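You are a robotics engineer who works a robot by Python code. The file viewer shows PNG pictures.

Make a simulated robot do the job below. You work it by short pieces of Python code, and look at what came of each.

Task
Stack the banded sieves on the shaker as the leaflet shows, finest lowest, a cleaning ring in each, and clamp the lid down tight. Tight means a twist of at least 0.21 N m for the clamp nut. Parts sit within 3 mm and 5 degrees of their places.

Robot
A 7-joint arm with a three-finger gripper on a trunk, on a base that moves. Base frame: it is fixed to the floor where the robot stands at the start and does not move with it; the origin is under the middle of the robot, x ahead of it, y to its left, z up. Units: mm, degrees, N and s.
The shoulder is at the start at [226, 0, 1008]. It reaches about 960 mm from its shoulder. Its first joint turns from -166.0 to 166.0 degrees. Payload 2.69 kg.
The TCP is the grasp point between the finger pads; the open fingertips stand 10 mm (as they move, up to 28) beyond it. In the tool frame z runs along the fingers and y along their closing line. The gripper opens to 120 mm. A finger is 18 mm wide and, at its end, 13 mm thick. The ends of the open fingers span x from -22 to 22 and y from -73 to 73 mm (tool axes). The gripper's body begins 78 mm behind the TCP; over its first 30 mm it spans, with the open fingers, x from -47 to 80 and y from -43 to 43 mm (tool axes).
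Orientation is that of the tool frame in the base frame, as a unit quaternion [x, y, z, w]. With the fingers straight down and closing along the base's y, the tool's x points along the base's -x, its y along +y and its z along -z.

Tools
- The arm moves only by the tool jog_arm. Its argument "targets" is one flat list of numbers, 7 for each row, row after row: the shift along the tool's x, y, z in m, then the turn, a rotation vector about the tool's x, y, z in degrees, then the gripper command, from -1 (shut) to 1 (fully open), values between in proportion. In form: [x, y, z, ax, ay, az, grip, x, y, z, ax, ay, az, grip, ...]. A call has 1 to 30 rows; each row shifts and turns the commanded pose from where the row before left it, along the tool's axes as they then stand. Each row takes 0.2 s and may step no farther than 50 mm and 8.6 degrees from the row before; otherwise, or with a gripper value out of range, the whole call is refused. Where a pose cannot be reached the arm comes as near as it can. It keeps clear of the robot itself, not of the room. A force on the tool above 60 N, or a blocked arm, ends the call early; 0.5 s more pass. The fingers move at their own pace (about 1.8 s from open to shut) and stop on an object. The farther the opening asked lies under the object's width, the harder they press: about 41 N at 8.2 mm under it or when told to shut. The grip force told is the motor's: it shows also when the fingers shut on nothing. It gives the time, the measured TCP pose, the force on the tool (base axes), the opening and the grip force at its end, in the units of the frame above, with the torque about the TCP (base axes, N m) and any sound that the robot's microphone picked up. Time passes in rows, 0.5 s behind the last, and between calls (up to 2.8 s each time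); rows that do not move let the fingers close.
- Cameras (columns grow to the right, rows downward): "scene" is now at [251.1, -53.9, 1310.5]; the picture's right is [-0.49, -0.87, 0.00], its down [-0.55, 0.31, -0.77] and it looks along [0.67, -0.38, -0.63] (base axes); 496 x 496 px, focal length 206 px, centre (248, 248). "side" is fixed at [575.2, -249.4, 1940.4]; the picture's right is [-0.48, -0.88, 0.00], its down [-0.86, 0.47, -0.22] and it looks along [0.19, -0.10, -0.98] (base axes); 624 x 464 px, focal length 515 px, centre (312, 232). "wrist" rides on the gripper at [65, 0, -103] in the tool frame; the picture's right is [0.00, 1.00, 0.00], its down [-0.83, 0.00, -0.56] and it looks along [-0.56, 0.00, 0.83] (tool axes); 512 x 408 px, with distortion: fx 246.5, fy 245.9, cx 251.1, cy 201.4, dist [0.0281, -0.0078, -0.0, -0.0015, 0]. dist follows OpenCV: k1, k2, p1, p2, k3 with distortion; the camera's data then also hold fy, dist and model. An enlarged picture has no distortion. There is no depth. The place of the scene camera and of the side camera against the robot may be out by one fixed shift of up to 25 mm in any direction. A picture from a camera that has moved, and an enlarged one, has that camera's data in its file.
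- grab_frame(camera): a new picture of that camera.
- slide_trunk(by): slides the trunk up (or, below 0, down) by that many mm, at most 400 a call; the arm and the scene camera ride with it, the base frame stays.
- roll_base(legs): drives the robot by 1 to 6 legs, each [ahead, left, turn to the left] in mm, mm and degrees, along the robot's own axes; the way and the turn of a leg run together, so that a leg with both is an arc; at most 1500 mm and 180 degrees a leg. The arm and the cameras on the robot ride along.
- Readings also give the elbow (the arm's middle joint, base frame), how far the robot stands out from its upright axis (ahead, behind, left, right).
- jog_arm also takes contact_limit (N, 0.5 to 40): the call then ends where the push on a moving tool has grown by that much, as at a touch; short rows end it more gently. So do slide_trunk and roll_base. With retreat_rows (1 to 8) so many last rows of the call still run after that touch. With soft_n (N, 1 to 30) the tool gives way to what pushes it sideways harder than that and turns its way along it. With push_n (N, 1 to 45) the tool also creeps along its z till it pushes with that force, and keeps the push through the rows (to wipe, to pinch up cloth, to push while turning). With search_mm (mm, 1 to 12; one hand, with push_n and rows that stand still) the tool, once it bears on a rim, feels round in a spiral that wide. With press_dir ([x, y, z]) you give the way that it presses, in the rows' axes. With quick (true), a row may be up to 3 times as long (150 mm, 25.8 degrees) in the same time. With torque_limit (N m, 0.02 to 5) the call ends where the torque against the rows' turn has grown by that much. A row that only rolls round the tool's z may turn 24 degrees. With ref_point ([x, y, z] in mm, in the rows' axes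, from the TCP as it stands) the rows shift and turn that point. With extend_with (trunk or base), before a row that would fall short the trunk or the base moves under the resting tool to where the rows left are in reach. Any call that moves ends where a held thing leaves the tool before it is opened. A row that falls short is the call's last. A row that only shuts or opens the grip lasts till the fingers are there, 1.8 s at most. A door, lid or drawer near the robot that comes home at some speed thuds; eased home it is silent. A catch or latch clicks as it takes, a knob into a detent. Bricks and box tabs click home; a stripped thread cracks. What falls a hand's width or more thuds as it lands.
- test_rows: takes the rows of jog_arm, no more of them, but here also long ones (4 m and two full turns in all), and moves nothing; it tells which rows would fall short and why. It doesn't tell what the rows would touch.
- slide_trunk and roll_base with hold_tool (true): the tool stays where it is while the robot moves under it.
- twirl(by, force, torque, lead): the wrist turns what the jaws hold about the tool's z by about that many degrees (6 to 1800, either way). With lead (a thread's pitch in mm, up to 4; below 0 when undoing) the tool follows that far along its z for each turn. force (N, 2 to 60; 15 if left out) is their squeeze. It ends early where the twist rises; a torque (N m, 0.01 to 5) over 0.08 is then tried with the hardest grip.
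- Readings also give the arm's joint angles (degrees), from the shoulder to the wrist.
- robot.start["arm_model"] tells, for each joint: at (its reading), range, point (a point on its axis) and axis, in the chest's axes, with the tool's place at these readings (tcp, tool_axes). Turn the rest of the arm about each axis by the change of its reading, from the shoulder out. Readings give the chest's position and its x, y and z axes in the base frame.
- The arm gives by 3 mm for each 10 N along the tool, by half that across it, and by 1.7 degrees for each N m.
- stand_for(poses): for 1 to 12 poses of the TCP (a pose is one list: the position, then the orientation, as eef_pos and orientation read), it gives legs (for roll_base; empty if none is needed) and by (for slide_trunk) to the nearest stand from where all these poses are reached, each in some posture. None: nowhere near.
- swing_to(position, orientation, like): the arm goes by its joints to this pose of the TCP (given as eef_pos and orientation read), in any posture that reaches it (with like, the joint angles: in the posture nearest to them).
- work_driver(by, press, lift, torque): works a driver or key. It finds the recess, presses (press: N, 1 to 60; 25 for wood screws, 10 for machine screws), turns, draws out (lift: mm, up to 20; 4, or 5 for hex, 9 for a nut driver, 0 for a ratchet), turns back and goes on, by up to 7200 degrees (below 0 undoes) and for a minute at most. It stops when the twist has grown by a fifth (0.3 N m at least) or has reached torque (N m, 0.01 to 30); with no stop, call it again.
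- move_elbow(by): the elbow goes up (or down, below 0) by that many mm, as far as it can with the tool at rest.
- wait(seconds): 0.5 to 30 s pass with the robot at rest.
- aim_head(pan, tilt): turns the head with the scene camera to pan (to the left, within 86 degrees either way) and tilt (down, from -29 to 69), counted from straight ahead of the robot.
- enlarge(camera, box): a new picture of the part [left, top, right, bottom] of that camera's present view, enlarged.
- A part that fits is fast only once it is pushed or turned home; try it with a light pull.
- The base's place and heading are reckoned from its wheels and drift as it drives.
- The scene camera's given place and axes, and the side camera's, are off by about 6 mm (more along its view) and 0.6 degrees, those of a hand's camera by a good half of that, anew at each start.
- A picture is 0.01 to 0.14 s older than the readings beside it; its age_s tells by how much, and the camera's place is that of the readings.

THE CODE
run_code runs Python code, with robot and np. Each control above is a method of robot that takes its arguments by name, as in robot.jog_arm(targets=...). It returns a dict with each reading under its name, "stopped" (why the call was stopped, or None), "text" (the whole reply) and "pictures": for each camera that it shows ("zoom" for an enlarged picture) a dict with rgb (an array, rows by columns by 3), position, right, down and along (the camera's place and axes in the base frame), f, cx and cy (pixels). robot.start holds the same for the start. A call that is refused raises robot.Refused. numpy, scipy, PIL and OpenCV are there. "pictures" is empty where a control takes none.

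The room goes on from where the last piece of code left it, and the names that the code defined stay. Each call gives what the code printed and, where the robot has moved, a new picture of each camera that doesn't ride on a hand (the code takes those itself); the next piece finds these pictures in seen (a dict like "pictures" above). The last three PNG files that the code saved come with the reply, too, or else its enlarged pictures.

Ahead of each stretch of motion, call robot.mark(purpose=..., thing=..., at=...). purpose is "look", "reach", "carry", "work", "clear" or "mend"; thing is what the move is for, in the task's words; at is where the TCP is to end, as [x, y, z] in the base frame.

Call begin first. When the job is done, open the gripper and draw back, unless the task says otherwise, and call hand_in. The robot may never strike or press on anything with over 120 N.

Request:
begin()

```text
The code runs in /workdir/runs/start0.
time: 0.0
eef_pos: [514.1, -216.2, 1161.0]
orientation: [0.0, 1.0, -0.001, -0.001]
wrist_force: [-0.2, -0.2, -0.2]
ft_torque: [-0.01, 0.02, -0.01]
width: 120.2
grip_force: 0.0
joint angles: [-25.8, 123.0, 53.6, 97.0, 48.3, 115.2, 87.8]
elbow: [500.1, 99.6, 1219.0]
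trunk travel left (down, up): [-585.0, 28.0]
robot x, y, heading: [-0.5, -1.2, -0.1]
stands out: [584.0, 306.0, 306.0, 306.0]
chest position: [126.1, 1.2, 1006.9]
chest axes: [[1.0, 0.0, 0.0], [0.0, 1.0, 0.0], [0.0, 0.0, 1.0]]
head pan, tilt: [-29.6, 39.4]
at 0 s; pictures: scene, side
```

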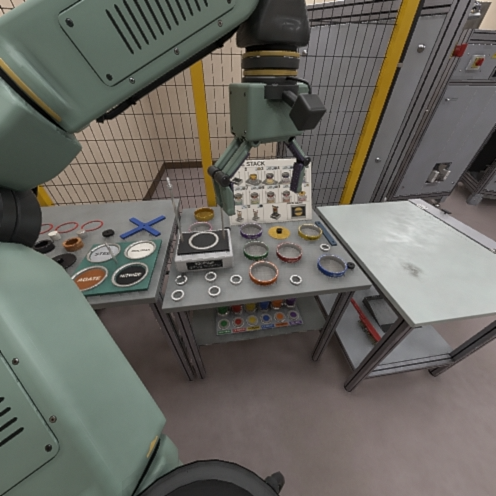

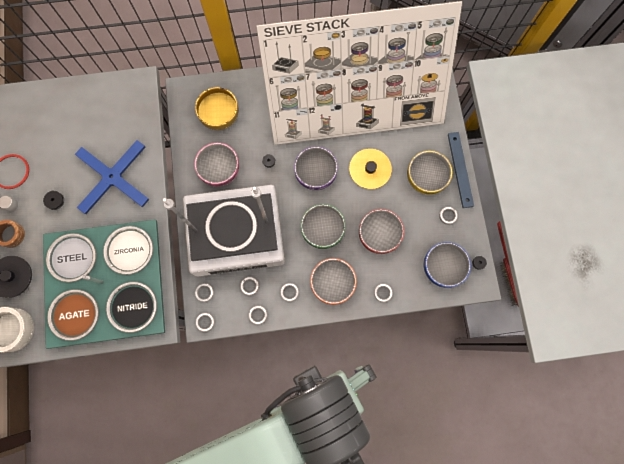

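```python
from PIL import Image
print(robot.start.keys())
print(robot.start['arm_model'])
for c,p in robot.start['pictures'].items():
    print(c,{k:v for k,v in p.items() if k!='rgb'})
def save(p,name,scale=1):
    im=Image.fromarray(p['rgb'])
    if scale!=1: im=im.resize((int(im.width*scale),int(im.height*scale)),Image.LANCZOS)
    im.save(name)
r=robot.enlarge(camera='side',box=[255,0,470,150])
print(r['text'])
z=r['pictures']['zoom']; print({k:v for k,v in z.items() if k!='rgb'}, z['rgb'].shape)
save(z,'leaf.png')
r=robot.enlarge(camera='scene',box=[225,150,320,230])
z=r['pictures']['zoom'];print(z['rgb'].shape)
save(z,'leaf2.png')
```

```text
dict_keys(['stopped', 'text', 'time', 'eef_pos', 'orientation', 'wrist_force', 'ft_torque', 'width', 'grip_force', 'joint angles', 'elbow', 'trunk travel left (down, up)', 'robot x, y, heading', 'stands out', 'chest position', 'chest axes', 'head pan, tilt', 'pictures', 'arm_model'])
{'at': [-25.77, 123.02, 53.63, 97.04, 48.27, 115.16, 87.84], 'range': [[-164.0, 164.0], [-66.0, 124.0], [-147.0, 147.0], [2.0, 147.0], [-164.0, 164.0], [-115.0, 115.0], [-172.0, 172.0]], 'point': [[100.0, 0.0, 100.0], [100.0, 0.0, 0.0], [181.5, 39.4, 58.9], [373.9, 100.7, 213.7], [396.7, 5.6, 284.1], [388.4, -215.6, 388.6], [388.4, -215.7, 318.6]], 'axis': [[0.0, 0.0, -1.0], [0.4348, -0.9005, 0.0], [0.755, 0.3646, 0.545], [0.653, -0.3432, -0.6751], [-0.0339, -0.9038, 0.4267], [0.9993, -0.0376, -0.0002], [-0.0002, -0.0016, -1.0]], 'slides': [False, False, False, False, False, False, False], 'tcp': [388.3, -216.0, 153.2], 'tool_axes': [[-1.0, -0.0001, 0.0002], [-0.0001, 1.0, -0.0016], [-0.0002, -0.0016, -1.0]]}
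scene {'position': array([ 251.1,  -53.9, 1310.5]), 'right': array([-0.4933, -0.8699,  0.    ]), 'down': array([-0.5516,  0.3128, -0.7732]), 'along': array([ 0.6726, -0.3814, -0.6341]), 'f': 205.6, 'cx': 248.0, 'cy': 248.0, 'age_s': 0.092}
wrist {'position': array([ 450.7, -214.6, 1263.8]), 'right': array([-0.0051,  1.    , -0.0017]), 'down': array([0.8312, 0.0052, 0.556 ]), 'along': array([ 0.556 ,  0.0013, -0.8312]), 'f': 246.5, 'cx': 251.1, 'cy': 201.4, 'fy': 245.9, 'dist': array([ 0.0281, -0.0078, -0.    , -0.0015,  0.    ]), 'model': 'radial', 'age_s': 0.088}
side {'position': array([ 575.2, -249.4, 1940.4]), 'right': array([-0.4791, -0.8778,  0.    ]), 'down': array([-0.8565,  0.4675, -0.2189]), 'along': array([ 0.1921, -0.1049, -0.9758]), 'f': 515.1, 'cx': 312.0, 'cy': 232.0, 'age_s': 0.083}
2.90 times; it has an f, cx and cy of its own
{'position': array([ 575.2, -249.4, 1940.4]), 'right': array([-0.4791, -0.8778,  0.    ]), 'down': array([-0.8565,  0.4675, -0.2189]), 'along': array([ 0.1921, -0.1049, -0.9758]), 'f': 1494.9, 'cx': 165.4, 'cy': 673.3, 'age_s': 0.083} (464, 624, 3)
(496, 496, 3)
at 0 s; pictures: leaf.png, leaf2.png
```

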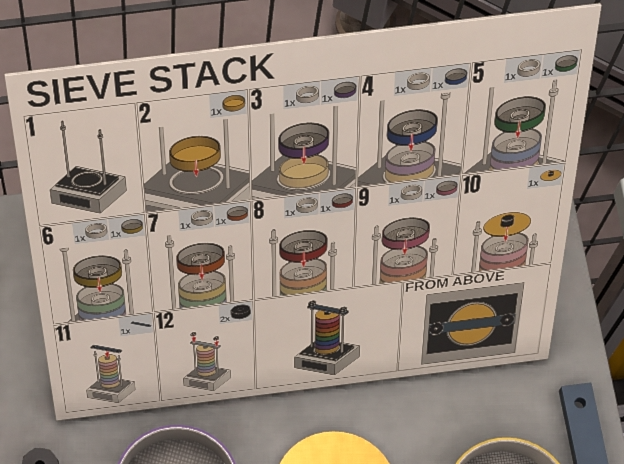

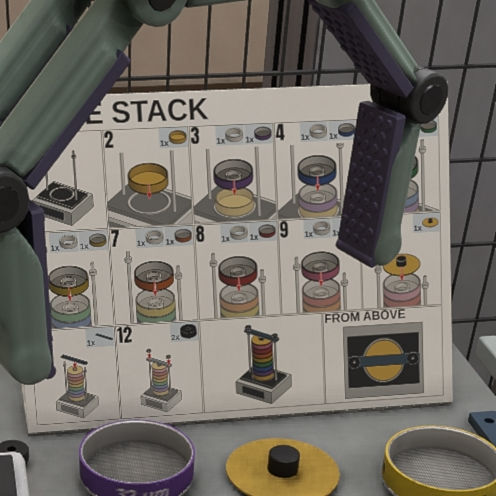

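```python
def zoom(cam,box,name=None,scale=1):
    r=robot.enlarge(camera=cam,box=box)
    z=r['pictures']['zoom']
    if name: save(z,name,scale)
    return z
zoom('side',[260,25,364,103],'a.png',1.6)
zoom('side',[355,10,459,88],'b.png',1.6)
zoom('side',[268,70,372,148],'c.png',1.6)
```

```text
at 0 s; pictures: a.png, b.png, c.png
```

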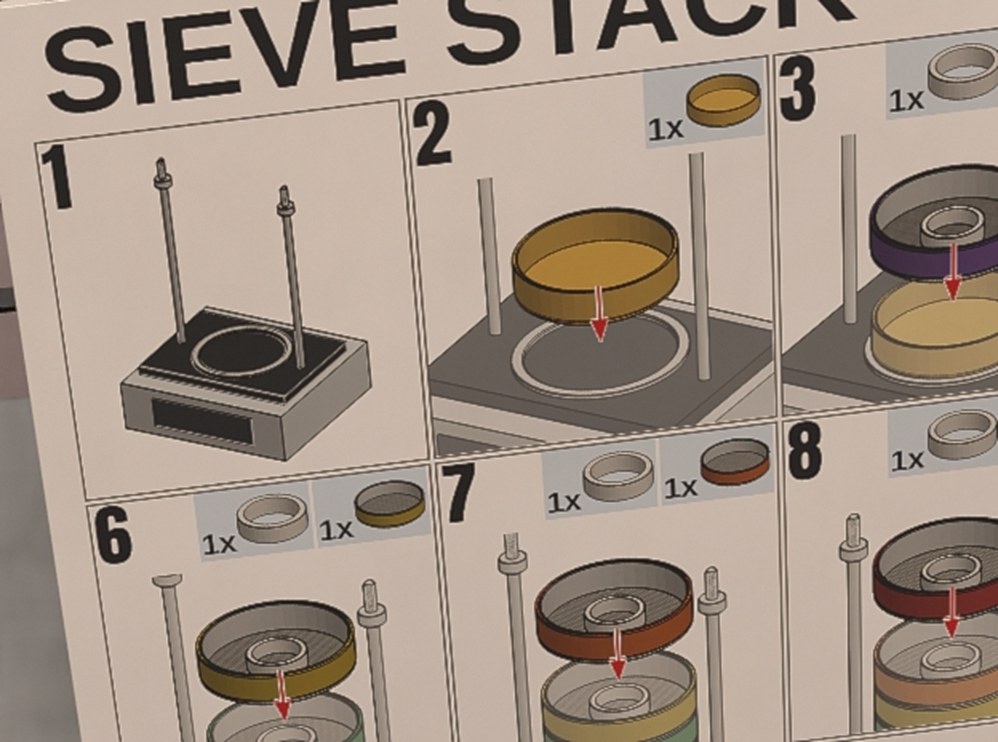

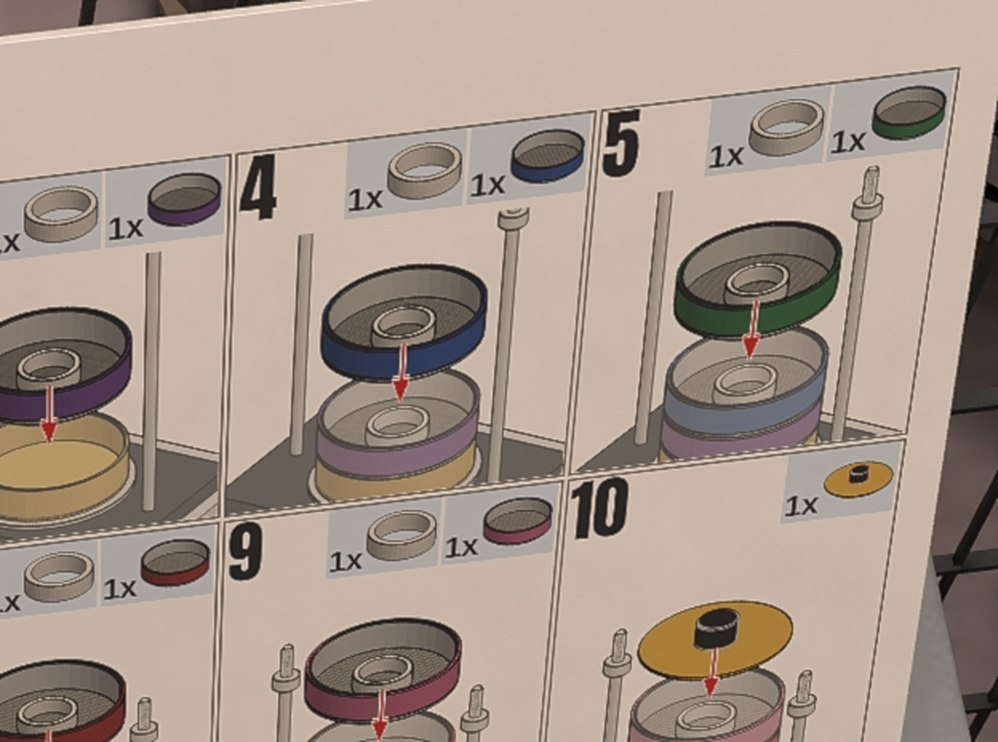

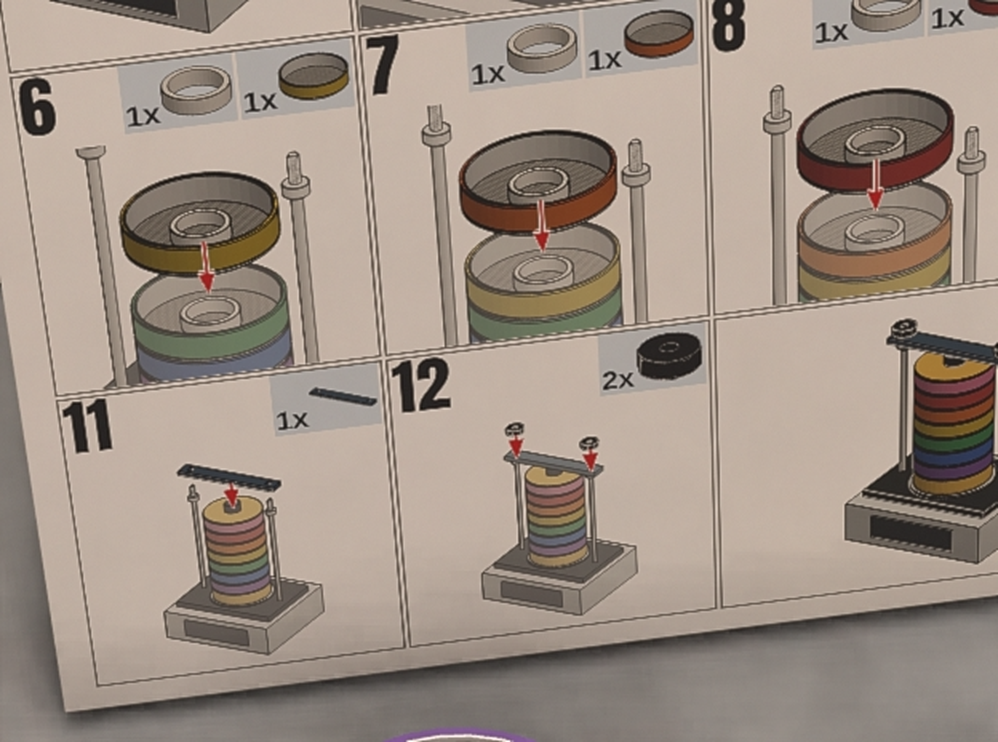

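```python
zoom('side',[350,60,454,138],'a.png',1.6)
zoom('side',[150,80,500,340],'b.png',2)
zoom('scene',[165,165,365,365],'c.png',2.2)
```

```text
at 0 s; pictures: a.png, b.png, c.png
```

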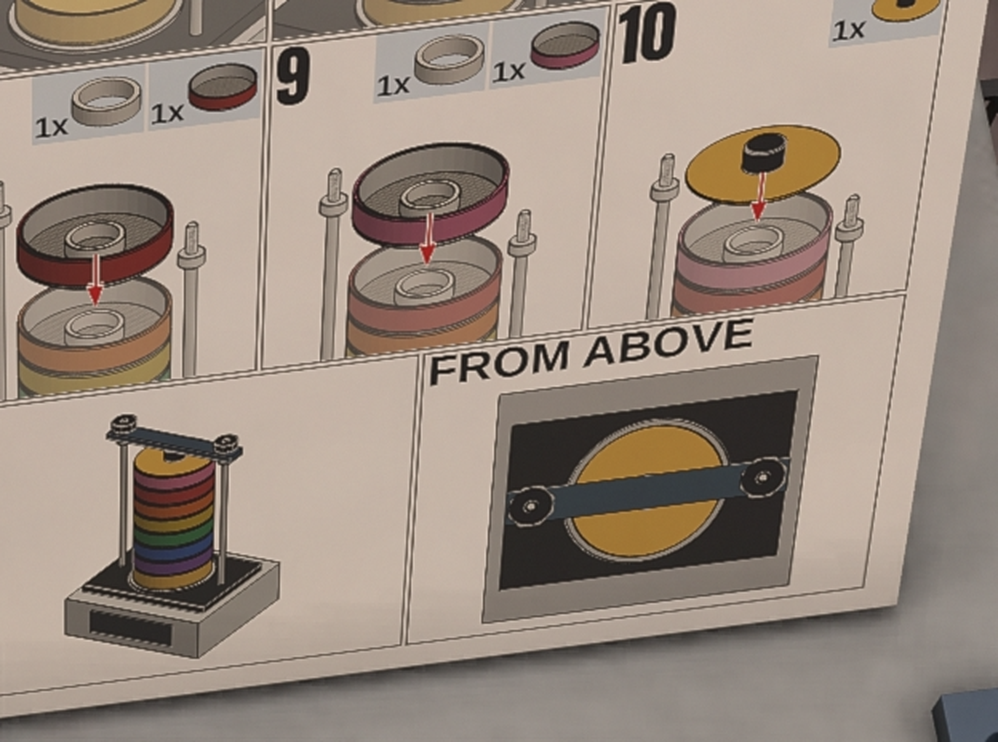

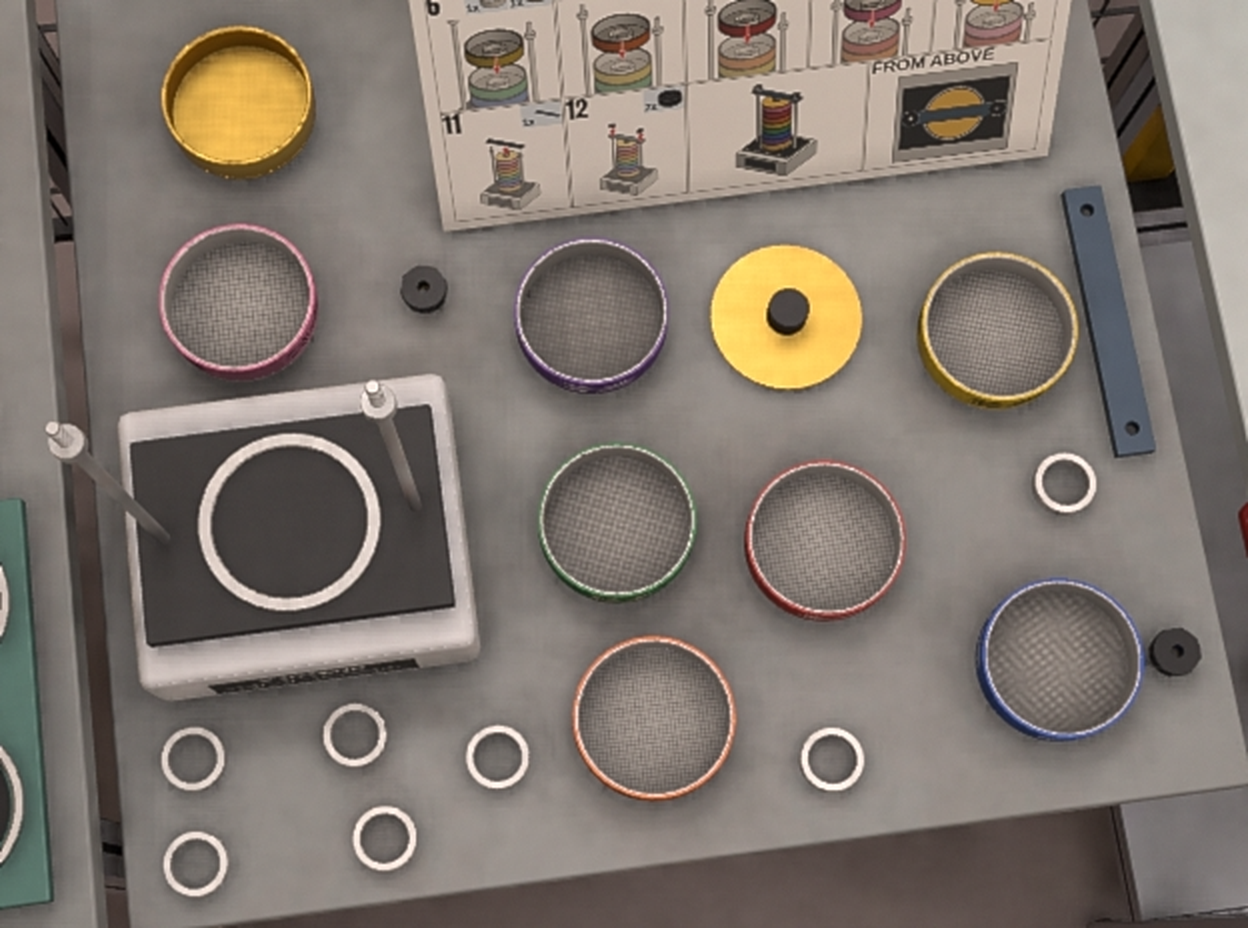

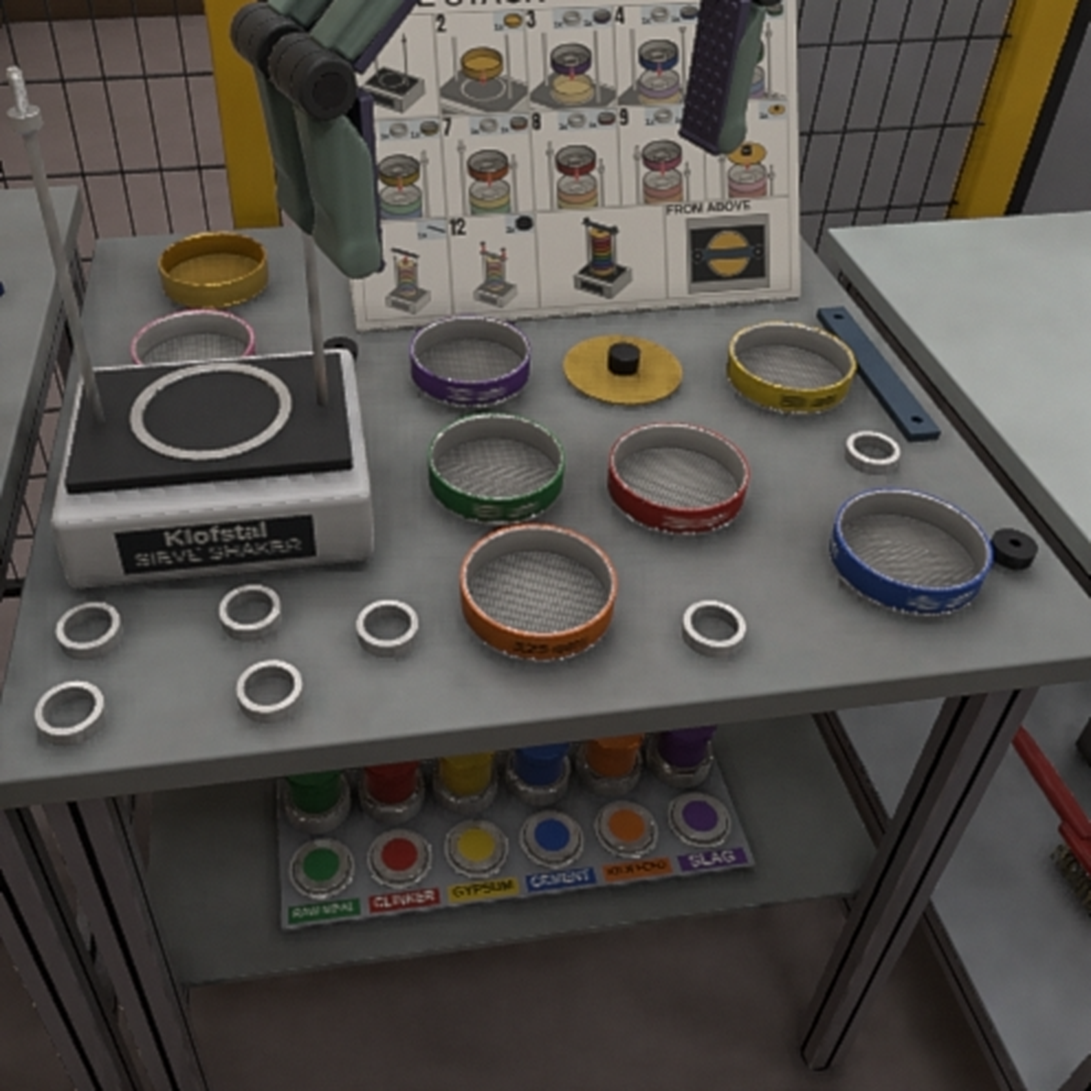

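```python
zoom('scene',[232,215,315,298],'a.png',2)
zoom('scene',[280,210,363,293],'b.png',2)
zoom('scene',[155,170,255,270],'c.png',2)
```

```text
at 0 s; pictures: a.png, b.png, c.png
```

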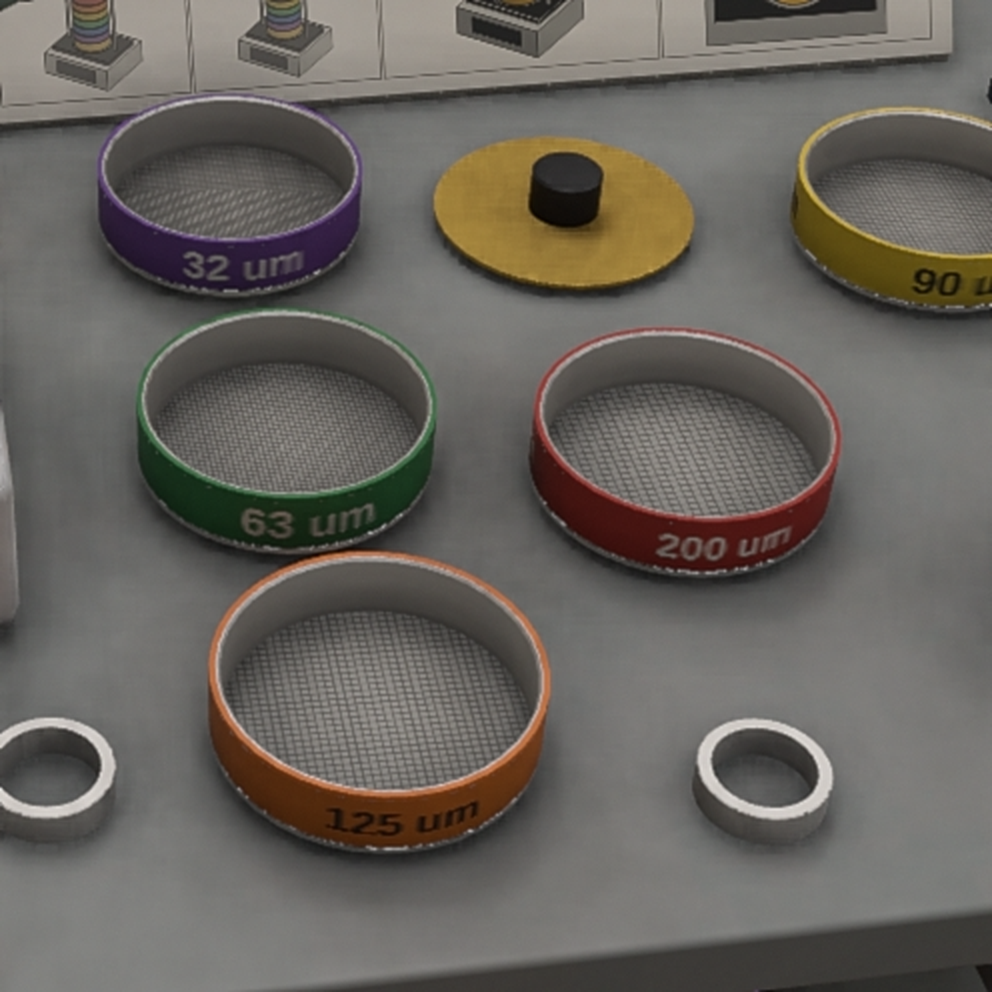

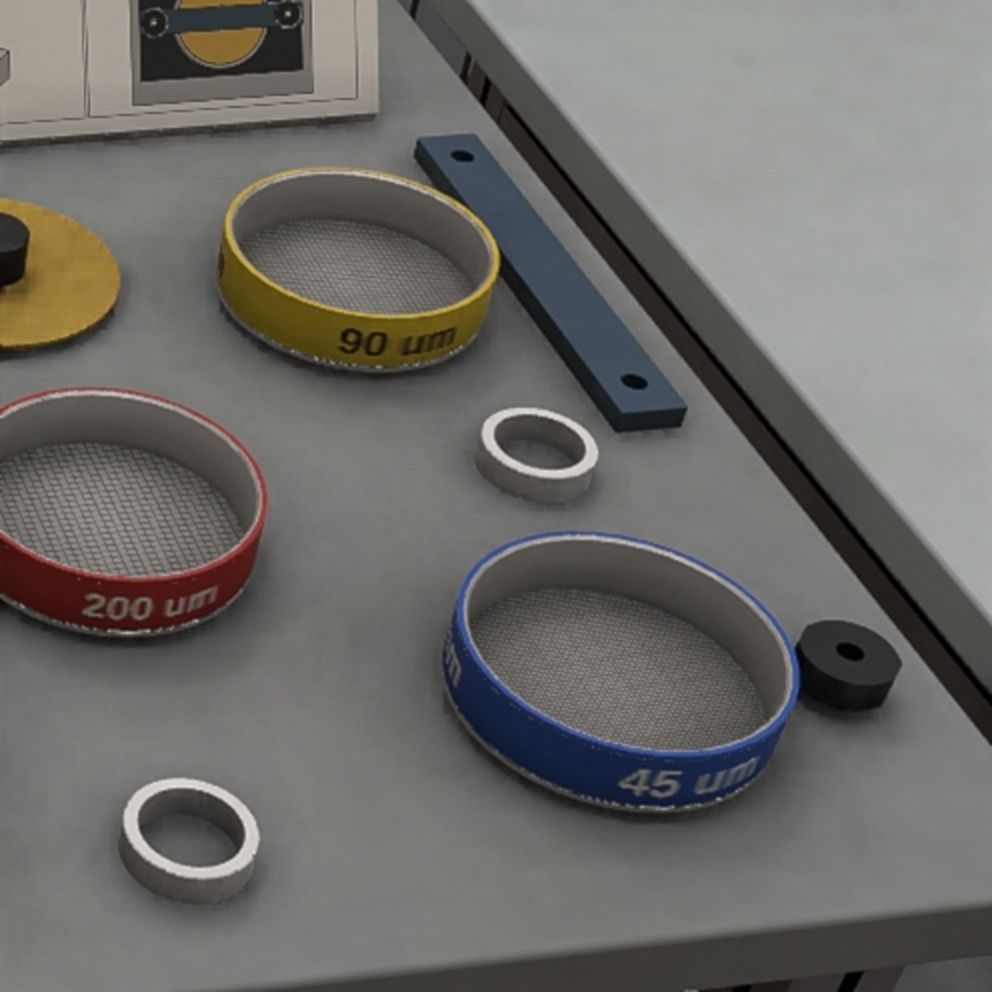

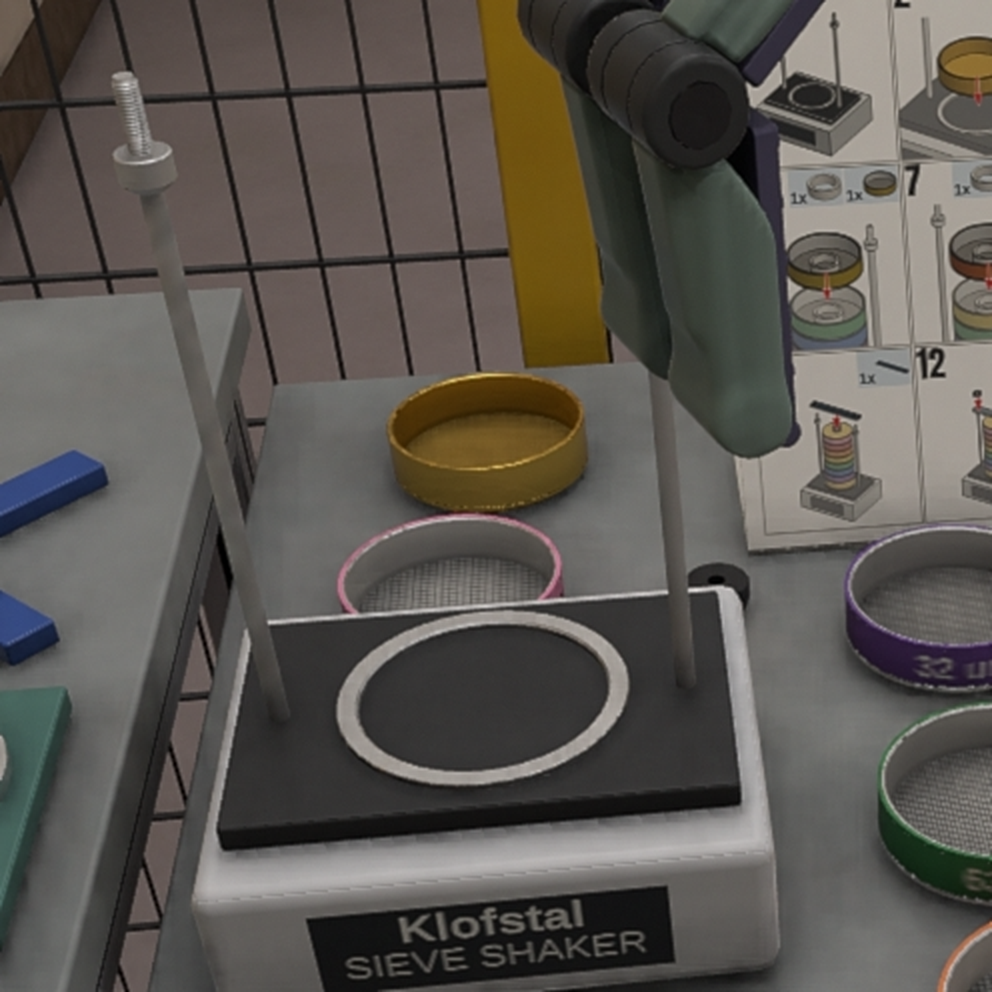

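```python
r=robot.grab_frame(camera='wrist'); save(r['pictures']['wrist'],'a.png',2)
zoom('side',[155,170,295,280],'b.png',2)
zoom('side',[400,120,504,290],'c.png',2)
```

```text
at 0 s; pictures: a.png, b.png, c.png
```

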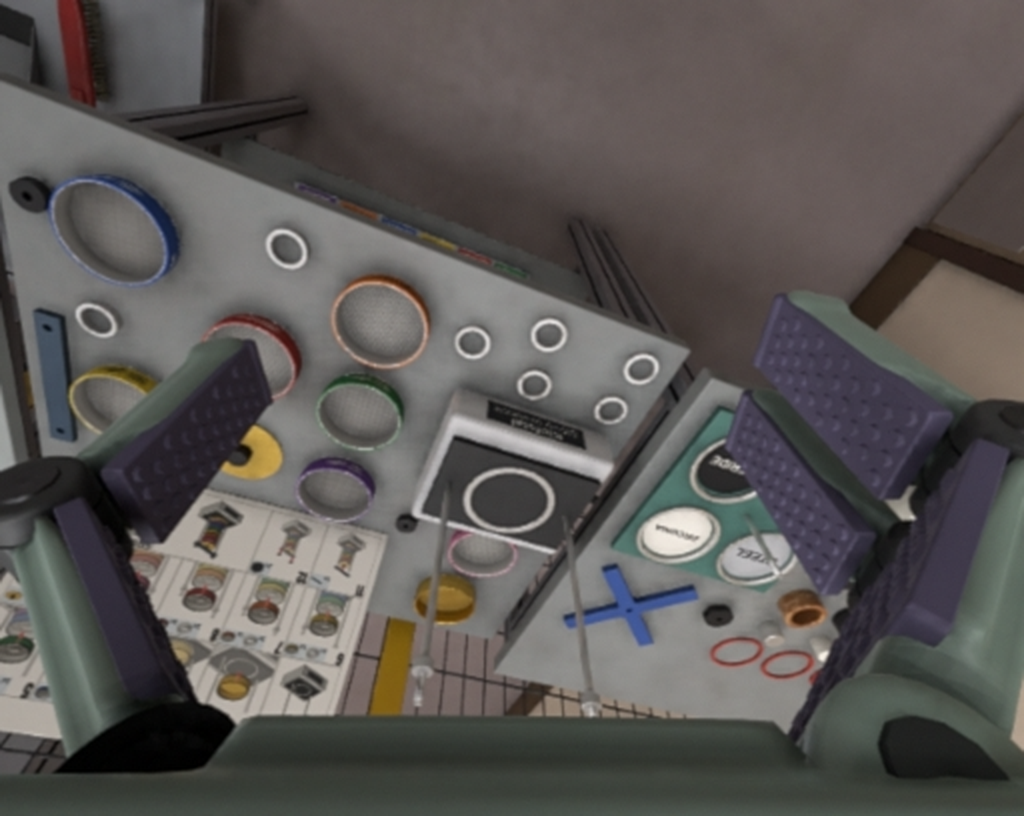

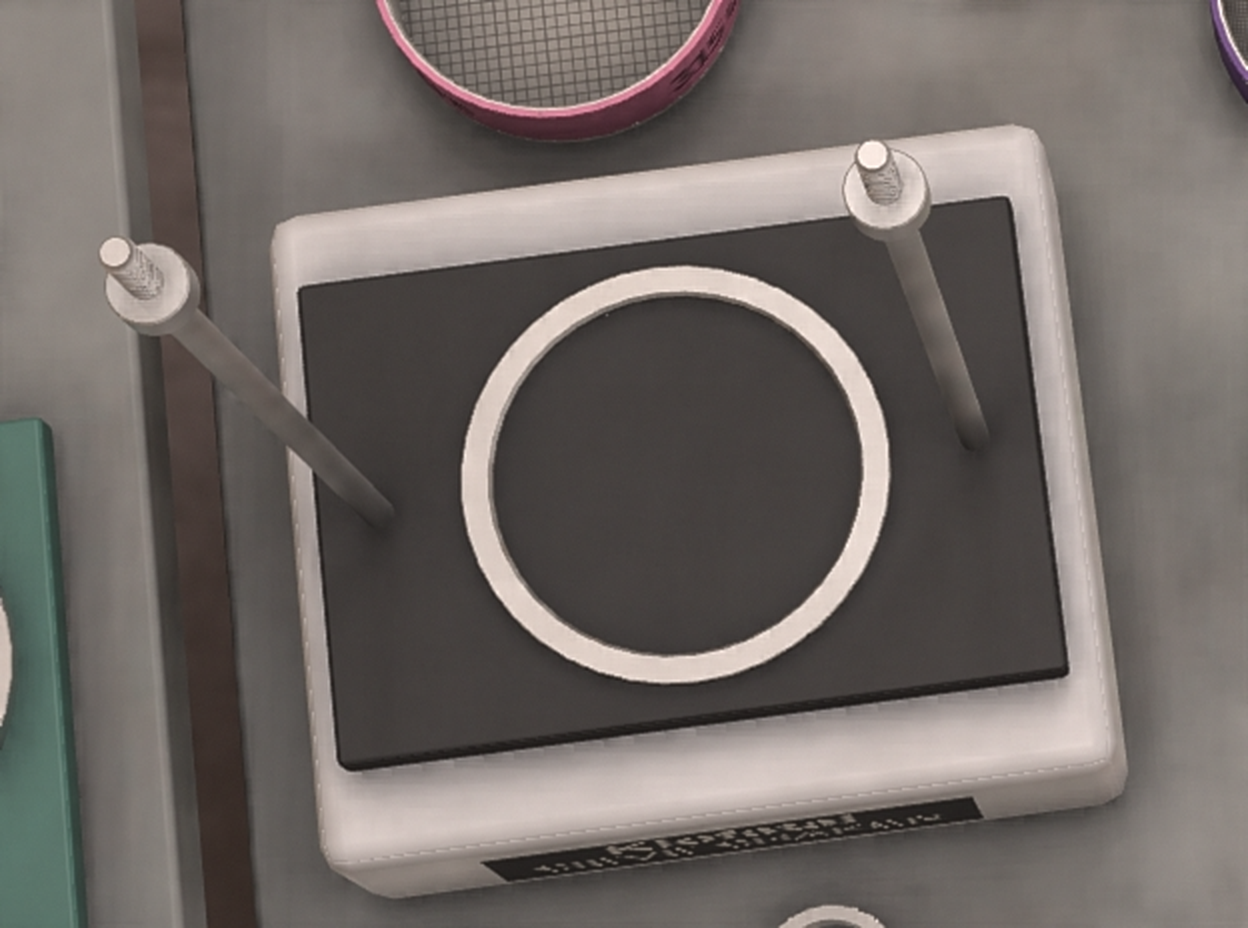

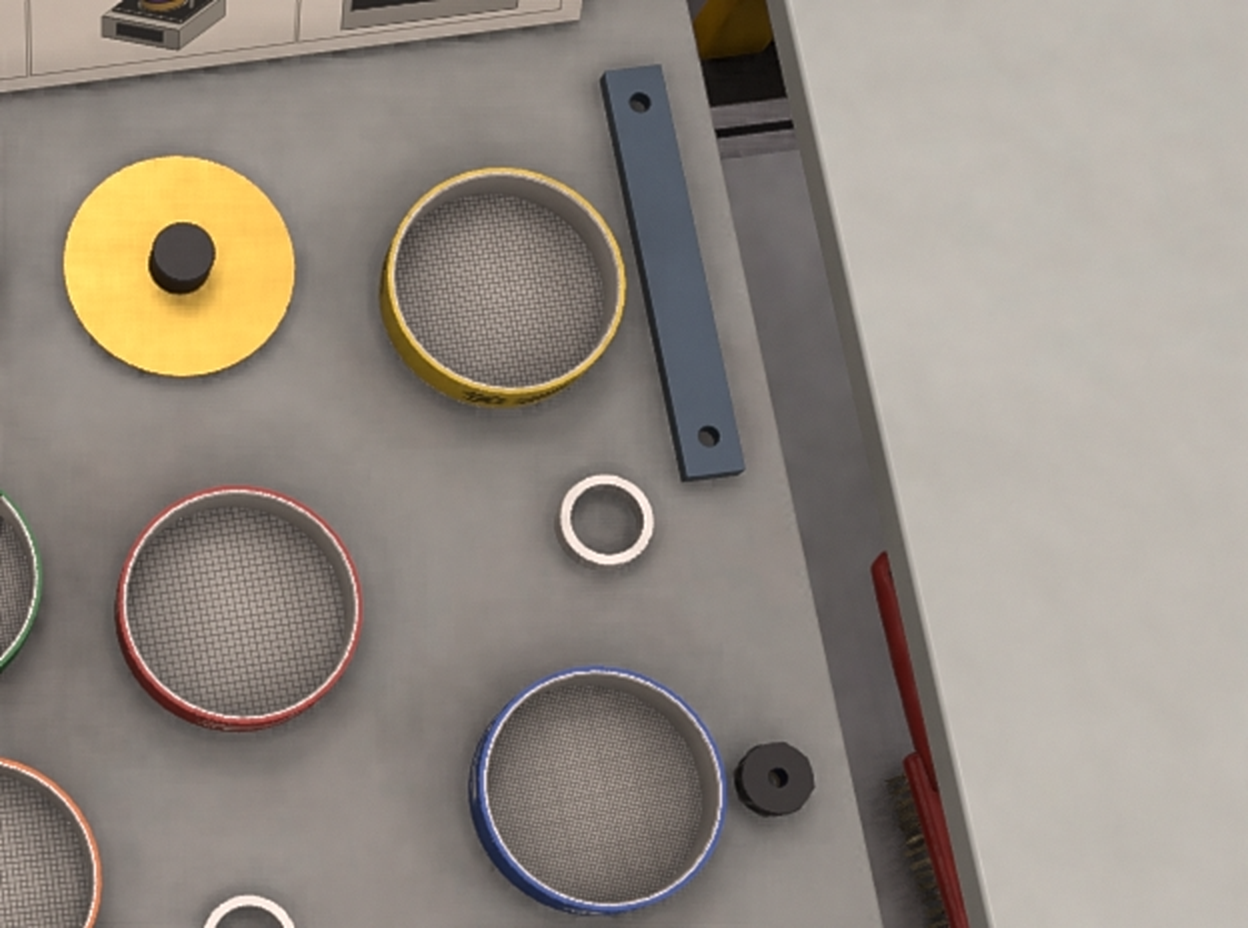

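```python
import cv2
from scipy.spatial.transform import Rotation as Rot
from scipy.optimize import least_squares
from scipy import ndimage as ndi
np.set_printoptions(precision=2,suppress=True,linewidth=160)
def Rcam(c):
    M=np.array([c['right'],c['down'],c['along']],float)
    u,s,vt=np.linalg.svd(M); return u@vt
def proj(P,c):
    P=np.atleast_2d(np.array(P,float))
    q=(P-c['position'])@Rcam(c).T
    x=q[:,0]/q[:,2]; y=q[:,1]/q[:,2]
    if c.get('dist') is not None:
        k1,k2,p1,p2,k3=c['dist']; r2=x*x+y*y; g=1+k1*r2+k2*r2**2+k3*r2**3
        x,y=x*g+2*p1*x*y+p2*(r2+2*x*x), y*g+p1*(r2+2*y*y)+2*p2*x*y
    return np.c_[c['f']*x+c['cx'], c.get('fy',c['f'])*y+c['cy']]
def ray(px,c):
    px=np.atleast_2d(np.array(px,float))
    if c.get('dist') is not None:
        K=np.array([[c['f'],0,c['cx']],[0,c.get('fy',c['f']),c['cy']],[0,0,1.]])
        n=cv2.undistortPoints(px.reshape(-1,1,2),K,np.array(c['dist'])).reshape(-1,2)
    else:
        n=np.c_[(px[:,0]-c['cx'])/c['f'],(px[:,1]-c['cy'])/c.get('fy',c['f'])]
    d=np.c_[n,np.ones(len(n))]@Rcam(c)
    return d/np.linalg.norm(d,axis=1)[:,None]
def onz(px,c,z):
    d=ray(px,c); t=(z-c['position'][2])/d[:,2]
    return c['position']+d*t[:,None]
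def tri(obs):
    A=np.zeros((3,3));b=np.zeros(3)
    for px,c in obs:
        d=ray(px,c)[0]; M=np.eye(3)-np.outer(d,d); A+=M; b+=M@c['position']
    P=np.linalg.solve(A,b)
    return P,[float(np.linalg.norm(np.cross(P-c['position'],ray(px,c)[0]))) for px,c in obs]
C0=robot.start['pictures']
sd=[(204,292),(205,322),(249,286),(258,315),(289,292),(384,293),(448,215)]
wr=np.array([(610,410),(641,369),(534,385),(548,335),(473,343),(287,249),(97,320)])/2
sc=[(181.3,279.2),(177.8,294.2),(210.8,276.1),(214.5,290.4),(236.1,278.8),(296,279),(325,246.9)]
for a,b,c in zip(sd,wr,sc):
    print(tri([(a,C0['side']),(c,C0['scene'])]), tri([(b,C0['wrist']),(c,C0['scene'])]), tri([(b,C0['wrist']),(a,C0['side'])]))
```

```text
(array([803.03, -91.75, 756.83]), [0.29387063521634044, 0.2938706352163409]) (array([777.41, -88.68, 785.52]), [2.647279690752911, 2.6472796907528027]) (array([801.72, -85.16, 755.95]), [6.357852859943326, 6.357852859943304])
(array([740.71, -63.75, 758.8 ]), [0.2196873653358497, 0.2196873653358591]) (array([722.24, -61.27, 783.75]), [3.2704032456037577, 3.270403245603742]) (array([737.48, -59.08, 765.8 ]), [6.342205714916721, 6.342205714916623])
(array([ 765.73, -189.04,  756.25]), [0.7348314538935422, 0.7348314538934849]) (array([ 741.93, -180.36,  786.08]), [3.9839796978027553, 3.9839796978025293]) (array([ 766.21, -181.69,  752.99]), [6.497658657683141, 6.497658657683099])
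(array([ 697.39, -176.23,  756.43]), [0.026522851577226187, 0.026522851577225493]) (array([ 680.87, -168.02,  782.24]), [4.406713545980289, 4.406713545980284]) (array([ 696.4 , -169.52,  759.1 ]), [6.925571798405651, 6.925571798405591])
(array([ 709.4 , -263.5 ,  755.35]), [0.9005651152780246, 0.9005651152781643]) (array([ 687.79, -249.19,  787.04]), [5.430664039171081, 5.430664039171105]) (array([ 711.84, -255.52,  746.37]), [7.3467127403273995, 7.3467127403274235])
(array([ 603.48, -453.46,  752.53]), [0.22334508845107995, 0.22334508845109644]) (array([ 592.68, -430.64,  775.96]), [6.913240574444999, 6.913240574445099]) (array([ 608.73, -453.85,  721.48]), [6.880907425978789, 6.8809074259788385])
(array([ 689.33, -683.64,  749.44]), [1.841356518764064, 1.8413565187641383]) (array([ 674.38, -654.14,  769.74]), [7.125346276403139, 7.1253462764032145]) (array([ 695.97, -689.72,  723.16]), [3.4769767203559843, 3.4769767203562814])
at 0 s; pictures: none, as the robot has not moved
```

```python
def zat(cam,px,half):
    W,H={'side':(624,464),'scene':(496,496),'wrist':(512,408)}[cam]
    hw=half; hh=half*H/W
    l=min(max(px[0]-hw,0),W-2*hw); t=min(max(px[1]-hh,0),H-2*hh)
    return zoom(cam,[float(l),float(t),float(l+2*hw),float(t+2*hh)])
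Z={}
for i in range(7):
    Z['side',i]=zat('side',sd[i],40); Z['scene',i]=zat('scene',sc[i],35); Z['wrist',i]=zat('wrist',wr[i],35)
def montage(ims,name,cols=3,w=420):
    ims=[Image.fromarray(i) if isinstance(i,np.ndarray) else i for i in ims]
    ims=[i.resize((w,int(i.height*w/i.width)),Image.LANCZOS) for i in ims]
    h=max(i.height for i in ims); rows=(len(ims)+cols-1)//cols
    M=Image.new('RGB',(cols*w,rows*h))
    for k,i in enumerate(ims): M.paste(i,((k%cols)*w,(k//cols)*h))
    M.save(name)
montage([Z[c,i]['rgb'] for i in (0,4,6) for c in ('side','scene','wrist')],'a.png')
for c in ('side','scene','wrist'): print({k:v for k,v in Z[c,6].items() if k!='rgb'})
```

```text
{'position': array([ 575.2, -249.4, 1940.4]), 'right': array([-0.48, -0.88,  0.  ]), 'down': array([-0.86,  0.47, -0.22]), 'along': array([ 0.19, -0.1 , -0.98]), 'f': 4017.5, 'cx': -748.8, 'cy': 364.6, 'age_s': 0.083}
{'position': array([ 251.1,  -53.9, 1310.5]), 'right': array([-0.49, -0.87,  0.  ]), 'down': array([-0.55,  0.31, -0.77]), 'along': array([ 0.67, -0.38, -0.63]), 'f': 1457.0, 'cx': -297.6, 'cy': 255.8, 'age_s': 0.092}
{'position': array([ 450.7, -214.6, 1263.8]), 'right': array([-0.01,  1.  , -0.  ]), 'down': array([0.83, 0.01, 0.56]), 'along': array([ 0.56,  0.  , -0.83]), 'f': 1829.1, 'cx': 1730.1, 'cy': 508.0, 'age_s': 0.088}
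at 0 s; pictures: a.png
```

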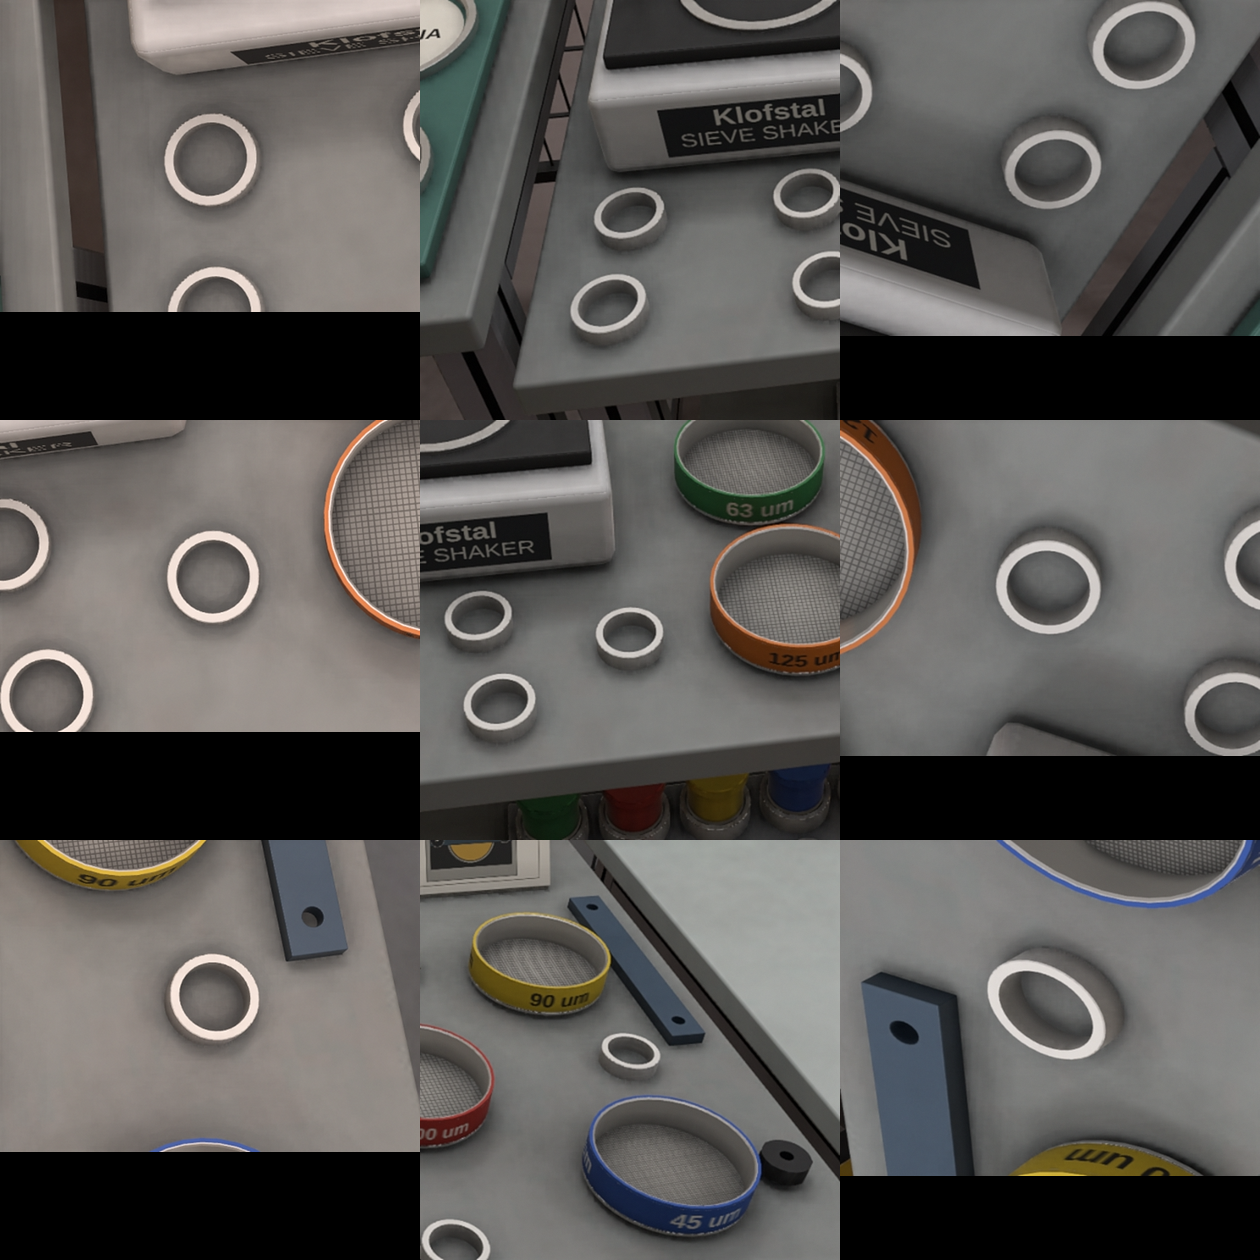

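```python
def fitcirc(xy):
    A=np.c_[2*xy,np.ones(len(xy))]; s=np.linalg.lstsq(A,(xy**2).sum(1),rcond=None)[0]
    c=s[:2]; r=np.sqrt(s[2]+c@c)
    f=least_squares(lambda p:np.linalg.norm(xy-p[:2],axis=1)-p[2],[*c,r],loss='soft_l1',f_scale=0.2)
    return f.x[:2],f.x[2],np.median(np.abs(f.fun))
def samp(img,px):
    return ndi.map_coordinates(img,[px[:,1]-0.5,px[:,0]-0.5],order=1,mode='nearest')
def edges(img,c,cen,r0,dr,sign,n=120,angs=None,minstr=0):
    # radial edge on a level circle; sign=+1: gets brighter outward
    if angs is None: angs=np.linspace(0,2*np.pi,n,endpoint=False)
    rs=np.arange(r0-dr,r0+dr,0.05); out=[];st=[]
    for a in angs:
        P=np.c_[cen[0]+rs*np.cos(a),cen[1]+rs*np.sin(a),np.full(len(rs),cen[2])]
        px=proj(P,c)
        if px.min()<2 or px[:,0].max()>img.shape[1]-2 or px[:,1].max()>img.shape[0]-2: continue
        g=ndi.gaussian_filter1d(samp(img,px),4,order=1)*sign
        k=np.argmax(g)
        if 2<k<len(rs)-3 and g[k]>minstr: out.append(px[k]); st.append(g[k])
    return np.array(out),np.array(st)
def gray(c): return c['rgb'].astype(float).mean(2)
def ring_init(c,px0,z):
    g=gray(c); m=g>(np.percentile(g,50)+np.percentile(g,99.5))/2
    lab,n=ndi.label(m); best=None
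    for k in range(1,n+1):
        yy,xx=np.nonzero(lab==k)
        if len(xx)<300: continue
        d=np.hypot(xx.mean()-px0[0],yy.mean()-px0[1])
        if best is None or d<best[0]: best=(d,xx,yy)
    xy=onz(np.c_[best[1]+.5,best[2]+.5],c,z)[:,:2]
    return fitcirc(xy[::5])
OBS={}
for cam,pts in (('side',sd),('scene',sc),('wrist',wr)):
    for i in range(7):
        c=Z[cam,i]; P=onz(pts[i],C0[cam],765)[0]
        cc,r,_=ring_init(c,proj(P,c)[0],765)
        e,_=edges(gray(c),c,[*cc,765],r+2,2,-1); co,ro,eo=fitcirc(onz(e,c,765)[:,:2])
        e2,_=edges(gray(c),c,[*cc,765],r-2,2,1); ci,ri,ei=fitcirc(onz(e2,c,765)[:,:2])
        print(cam,i,co,round(ro,2),round(eo,2),ci,round(ri,2),round(ei,2))
        OBS['ring%d'%i,cam]=(c,e,e2)
```

```text
side 0 [800.11 -92.09] 19.89 0.07 [800.28 -92.03] 15.94 0.02
side 1 [739.7  -64.44] 19.93 0.04 [739.78 -64.3 ] 15.93 0.02
side 2 [ 764.07 -189.92] 19.89 0.06 [ 764.22 -189.88] 15.94 0.03
side 3 [ 696.74 -176.59] 19.93 0.04 [ 696.79 -176.52] 15.92 0.02
side 4 [ 707.81 -263.64] 19.9 0.05 [ 707.86 -263.6 ] 15.92 0.02
side 5 [ 604.01 -450.69] 19.9 0.03 [ 604.03 -450.74] 15.91 0.02
side 6 [ 687.76 -678.28] 19.93 0.05 [ 687.82 -678.42] 15.92 0.02
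scene 0 [793.07 -90.53] 19.83 0.1 [793.45 -90.49] 15.75 0.06
scene 1 [733.44 -62.6 ] 19.8 0.08 [733.73 -62.54] 15.76 0.04
scene 2 [ 756.27 -187.18] 19.79 0.11 [ 756.54 -187.19] 15.72 0.06
scene 3 [ 689.59 -173.48] 19.77 0.09 [ 689.85 -173.46] 15.73 0.06
scene 4 [ 699.59 -259.66] 19.75 0.06 [ 699.88 -259.76] 15.7 0.05
scene 5 [ 594.84 -443.51] 19.68 0.06 [ 595.07 -443.72] 15.64 0.06
scene 6 [ 675.22 -667.58] 19.69 0.09 [ 675.49 -667.89] 15.56 0.09
wrist 0 [795.47 -80.09] 19.56 0.05 [795.74 -79.96] 15.6 0.03
wrist 1 [736.73 -52.47] 19.58 0.04 [736.94 -52.29] 15.63 0.03
wrist 2 [ 759.4  -175.83] 19.55 0.05 [ 759.65 -175.77] 15.59 0.03
wrist 3 [ 693.59 -162.19] 19.56 0.04 [ 693.79 -162.11] 15.61 0.02
wrist 4 [ 703.59 -247.59] 19.52 0.04 [ 703.79 -247.59] 15.58 0.02
wrist 5 [ 600.54 -430.16] 19.49 0.03 [ 600.67 -430.31] 15.57 0.03
wrist 6 [ 680.32 -651.98] 19.43 0.04 [ 680.52 -652.31] 15.48 0.05
at 0 s; pictures: none, as the robot has not moved
```

```python
def b2s(p): return (150+p[0]*350/1248, 80+p[1]*260/928)
rough={'pan':((238,97),780),'pink':((238,297),780),'purple':((591,311),780),'lid':((786,317),755),'yellow':((999,325),780),'green':((618,520),780),'red':((826,537),780),'orange':((654,716),780),'blue':((1063,656),780),'nutA':((423,287),760),'nutB':((1177,651),760),'barF':((1087,209),757),'barN':((1132,428),757),'seat':((289,521),815)}
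RP={}
for k,(p,z) in rough.items():
    RP[k]=onz(b2s(p),C0['side'],z)[0]; print(k,RP[k])
for p in [(188,342),(500,299),(167,77),(275,143),(444,124)]: print(p,onz(p,C0['side'],748)[0])
print(onz((262,26),C0['side'],950),onz((461,3),C0['side'],950))
zz=[]
for k in ['orange','pan','nutB','lid']:
    for cam in ('scene','wrist'):
        zz.append(zat(cam,proj(RP[k],C0[cam])[0],28)['rgb'])
montage(zz[:4],'a.png',2,640); montage(zz[4:],'b.png',2,640)
```

```text
pan [1189.23 -319.63  780.  ]
pink [1059.56 -255.52  780.  ]
purple [ 938.04 -457.61  780.  ]
lid [ 878.55 -576.45  755.  ]
yellow [ 799.42 -691.1   780.  ]
green [ 804.26 -404.3   780.  ]
red [ 729.79 -517.13  780.  ]
orange [ 681.62 -362.67  780.  ]
blue [ 590.04 -610.66  780.  ]
nutA [1014.09 -369.21  760.  ]
nutB [ 557.58 -683.67  760.  ]
barF [ 846.54 -796.96  757.  ]
barN [ 699.26 -740.08  757.  ]
seat [ 896.02 -217.49  815.  ]
(188, 342) [720.44  -8.88 748.  ]
(500, 299) [ 463.41 -682.13  748.  ]
(167, 77) [1341.45 -247.38  748.  ]
(275, 143) [1051.32 -405.27  748.  ]
(444, 124) [ 894.4  -798.03  748.  ]
[[1223.2 -479.8  950. ]] [[1064.85 -888.23  950.  ]]
at 0 s; pictures: a.png, b.png
```

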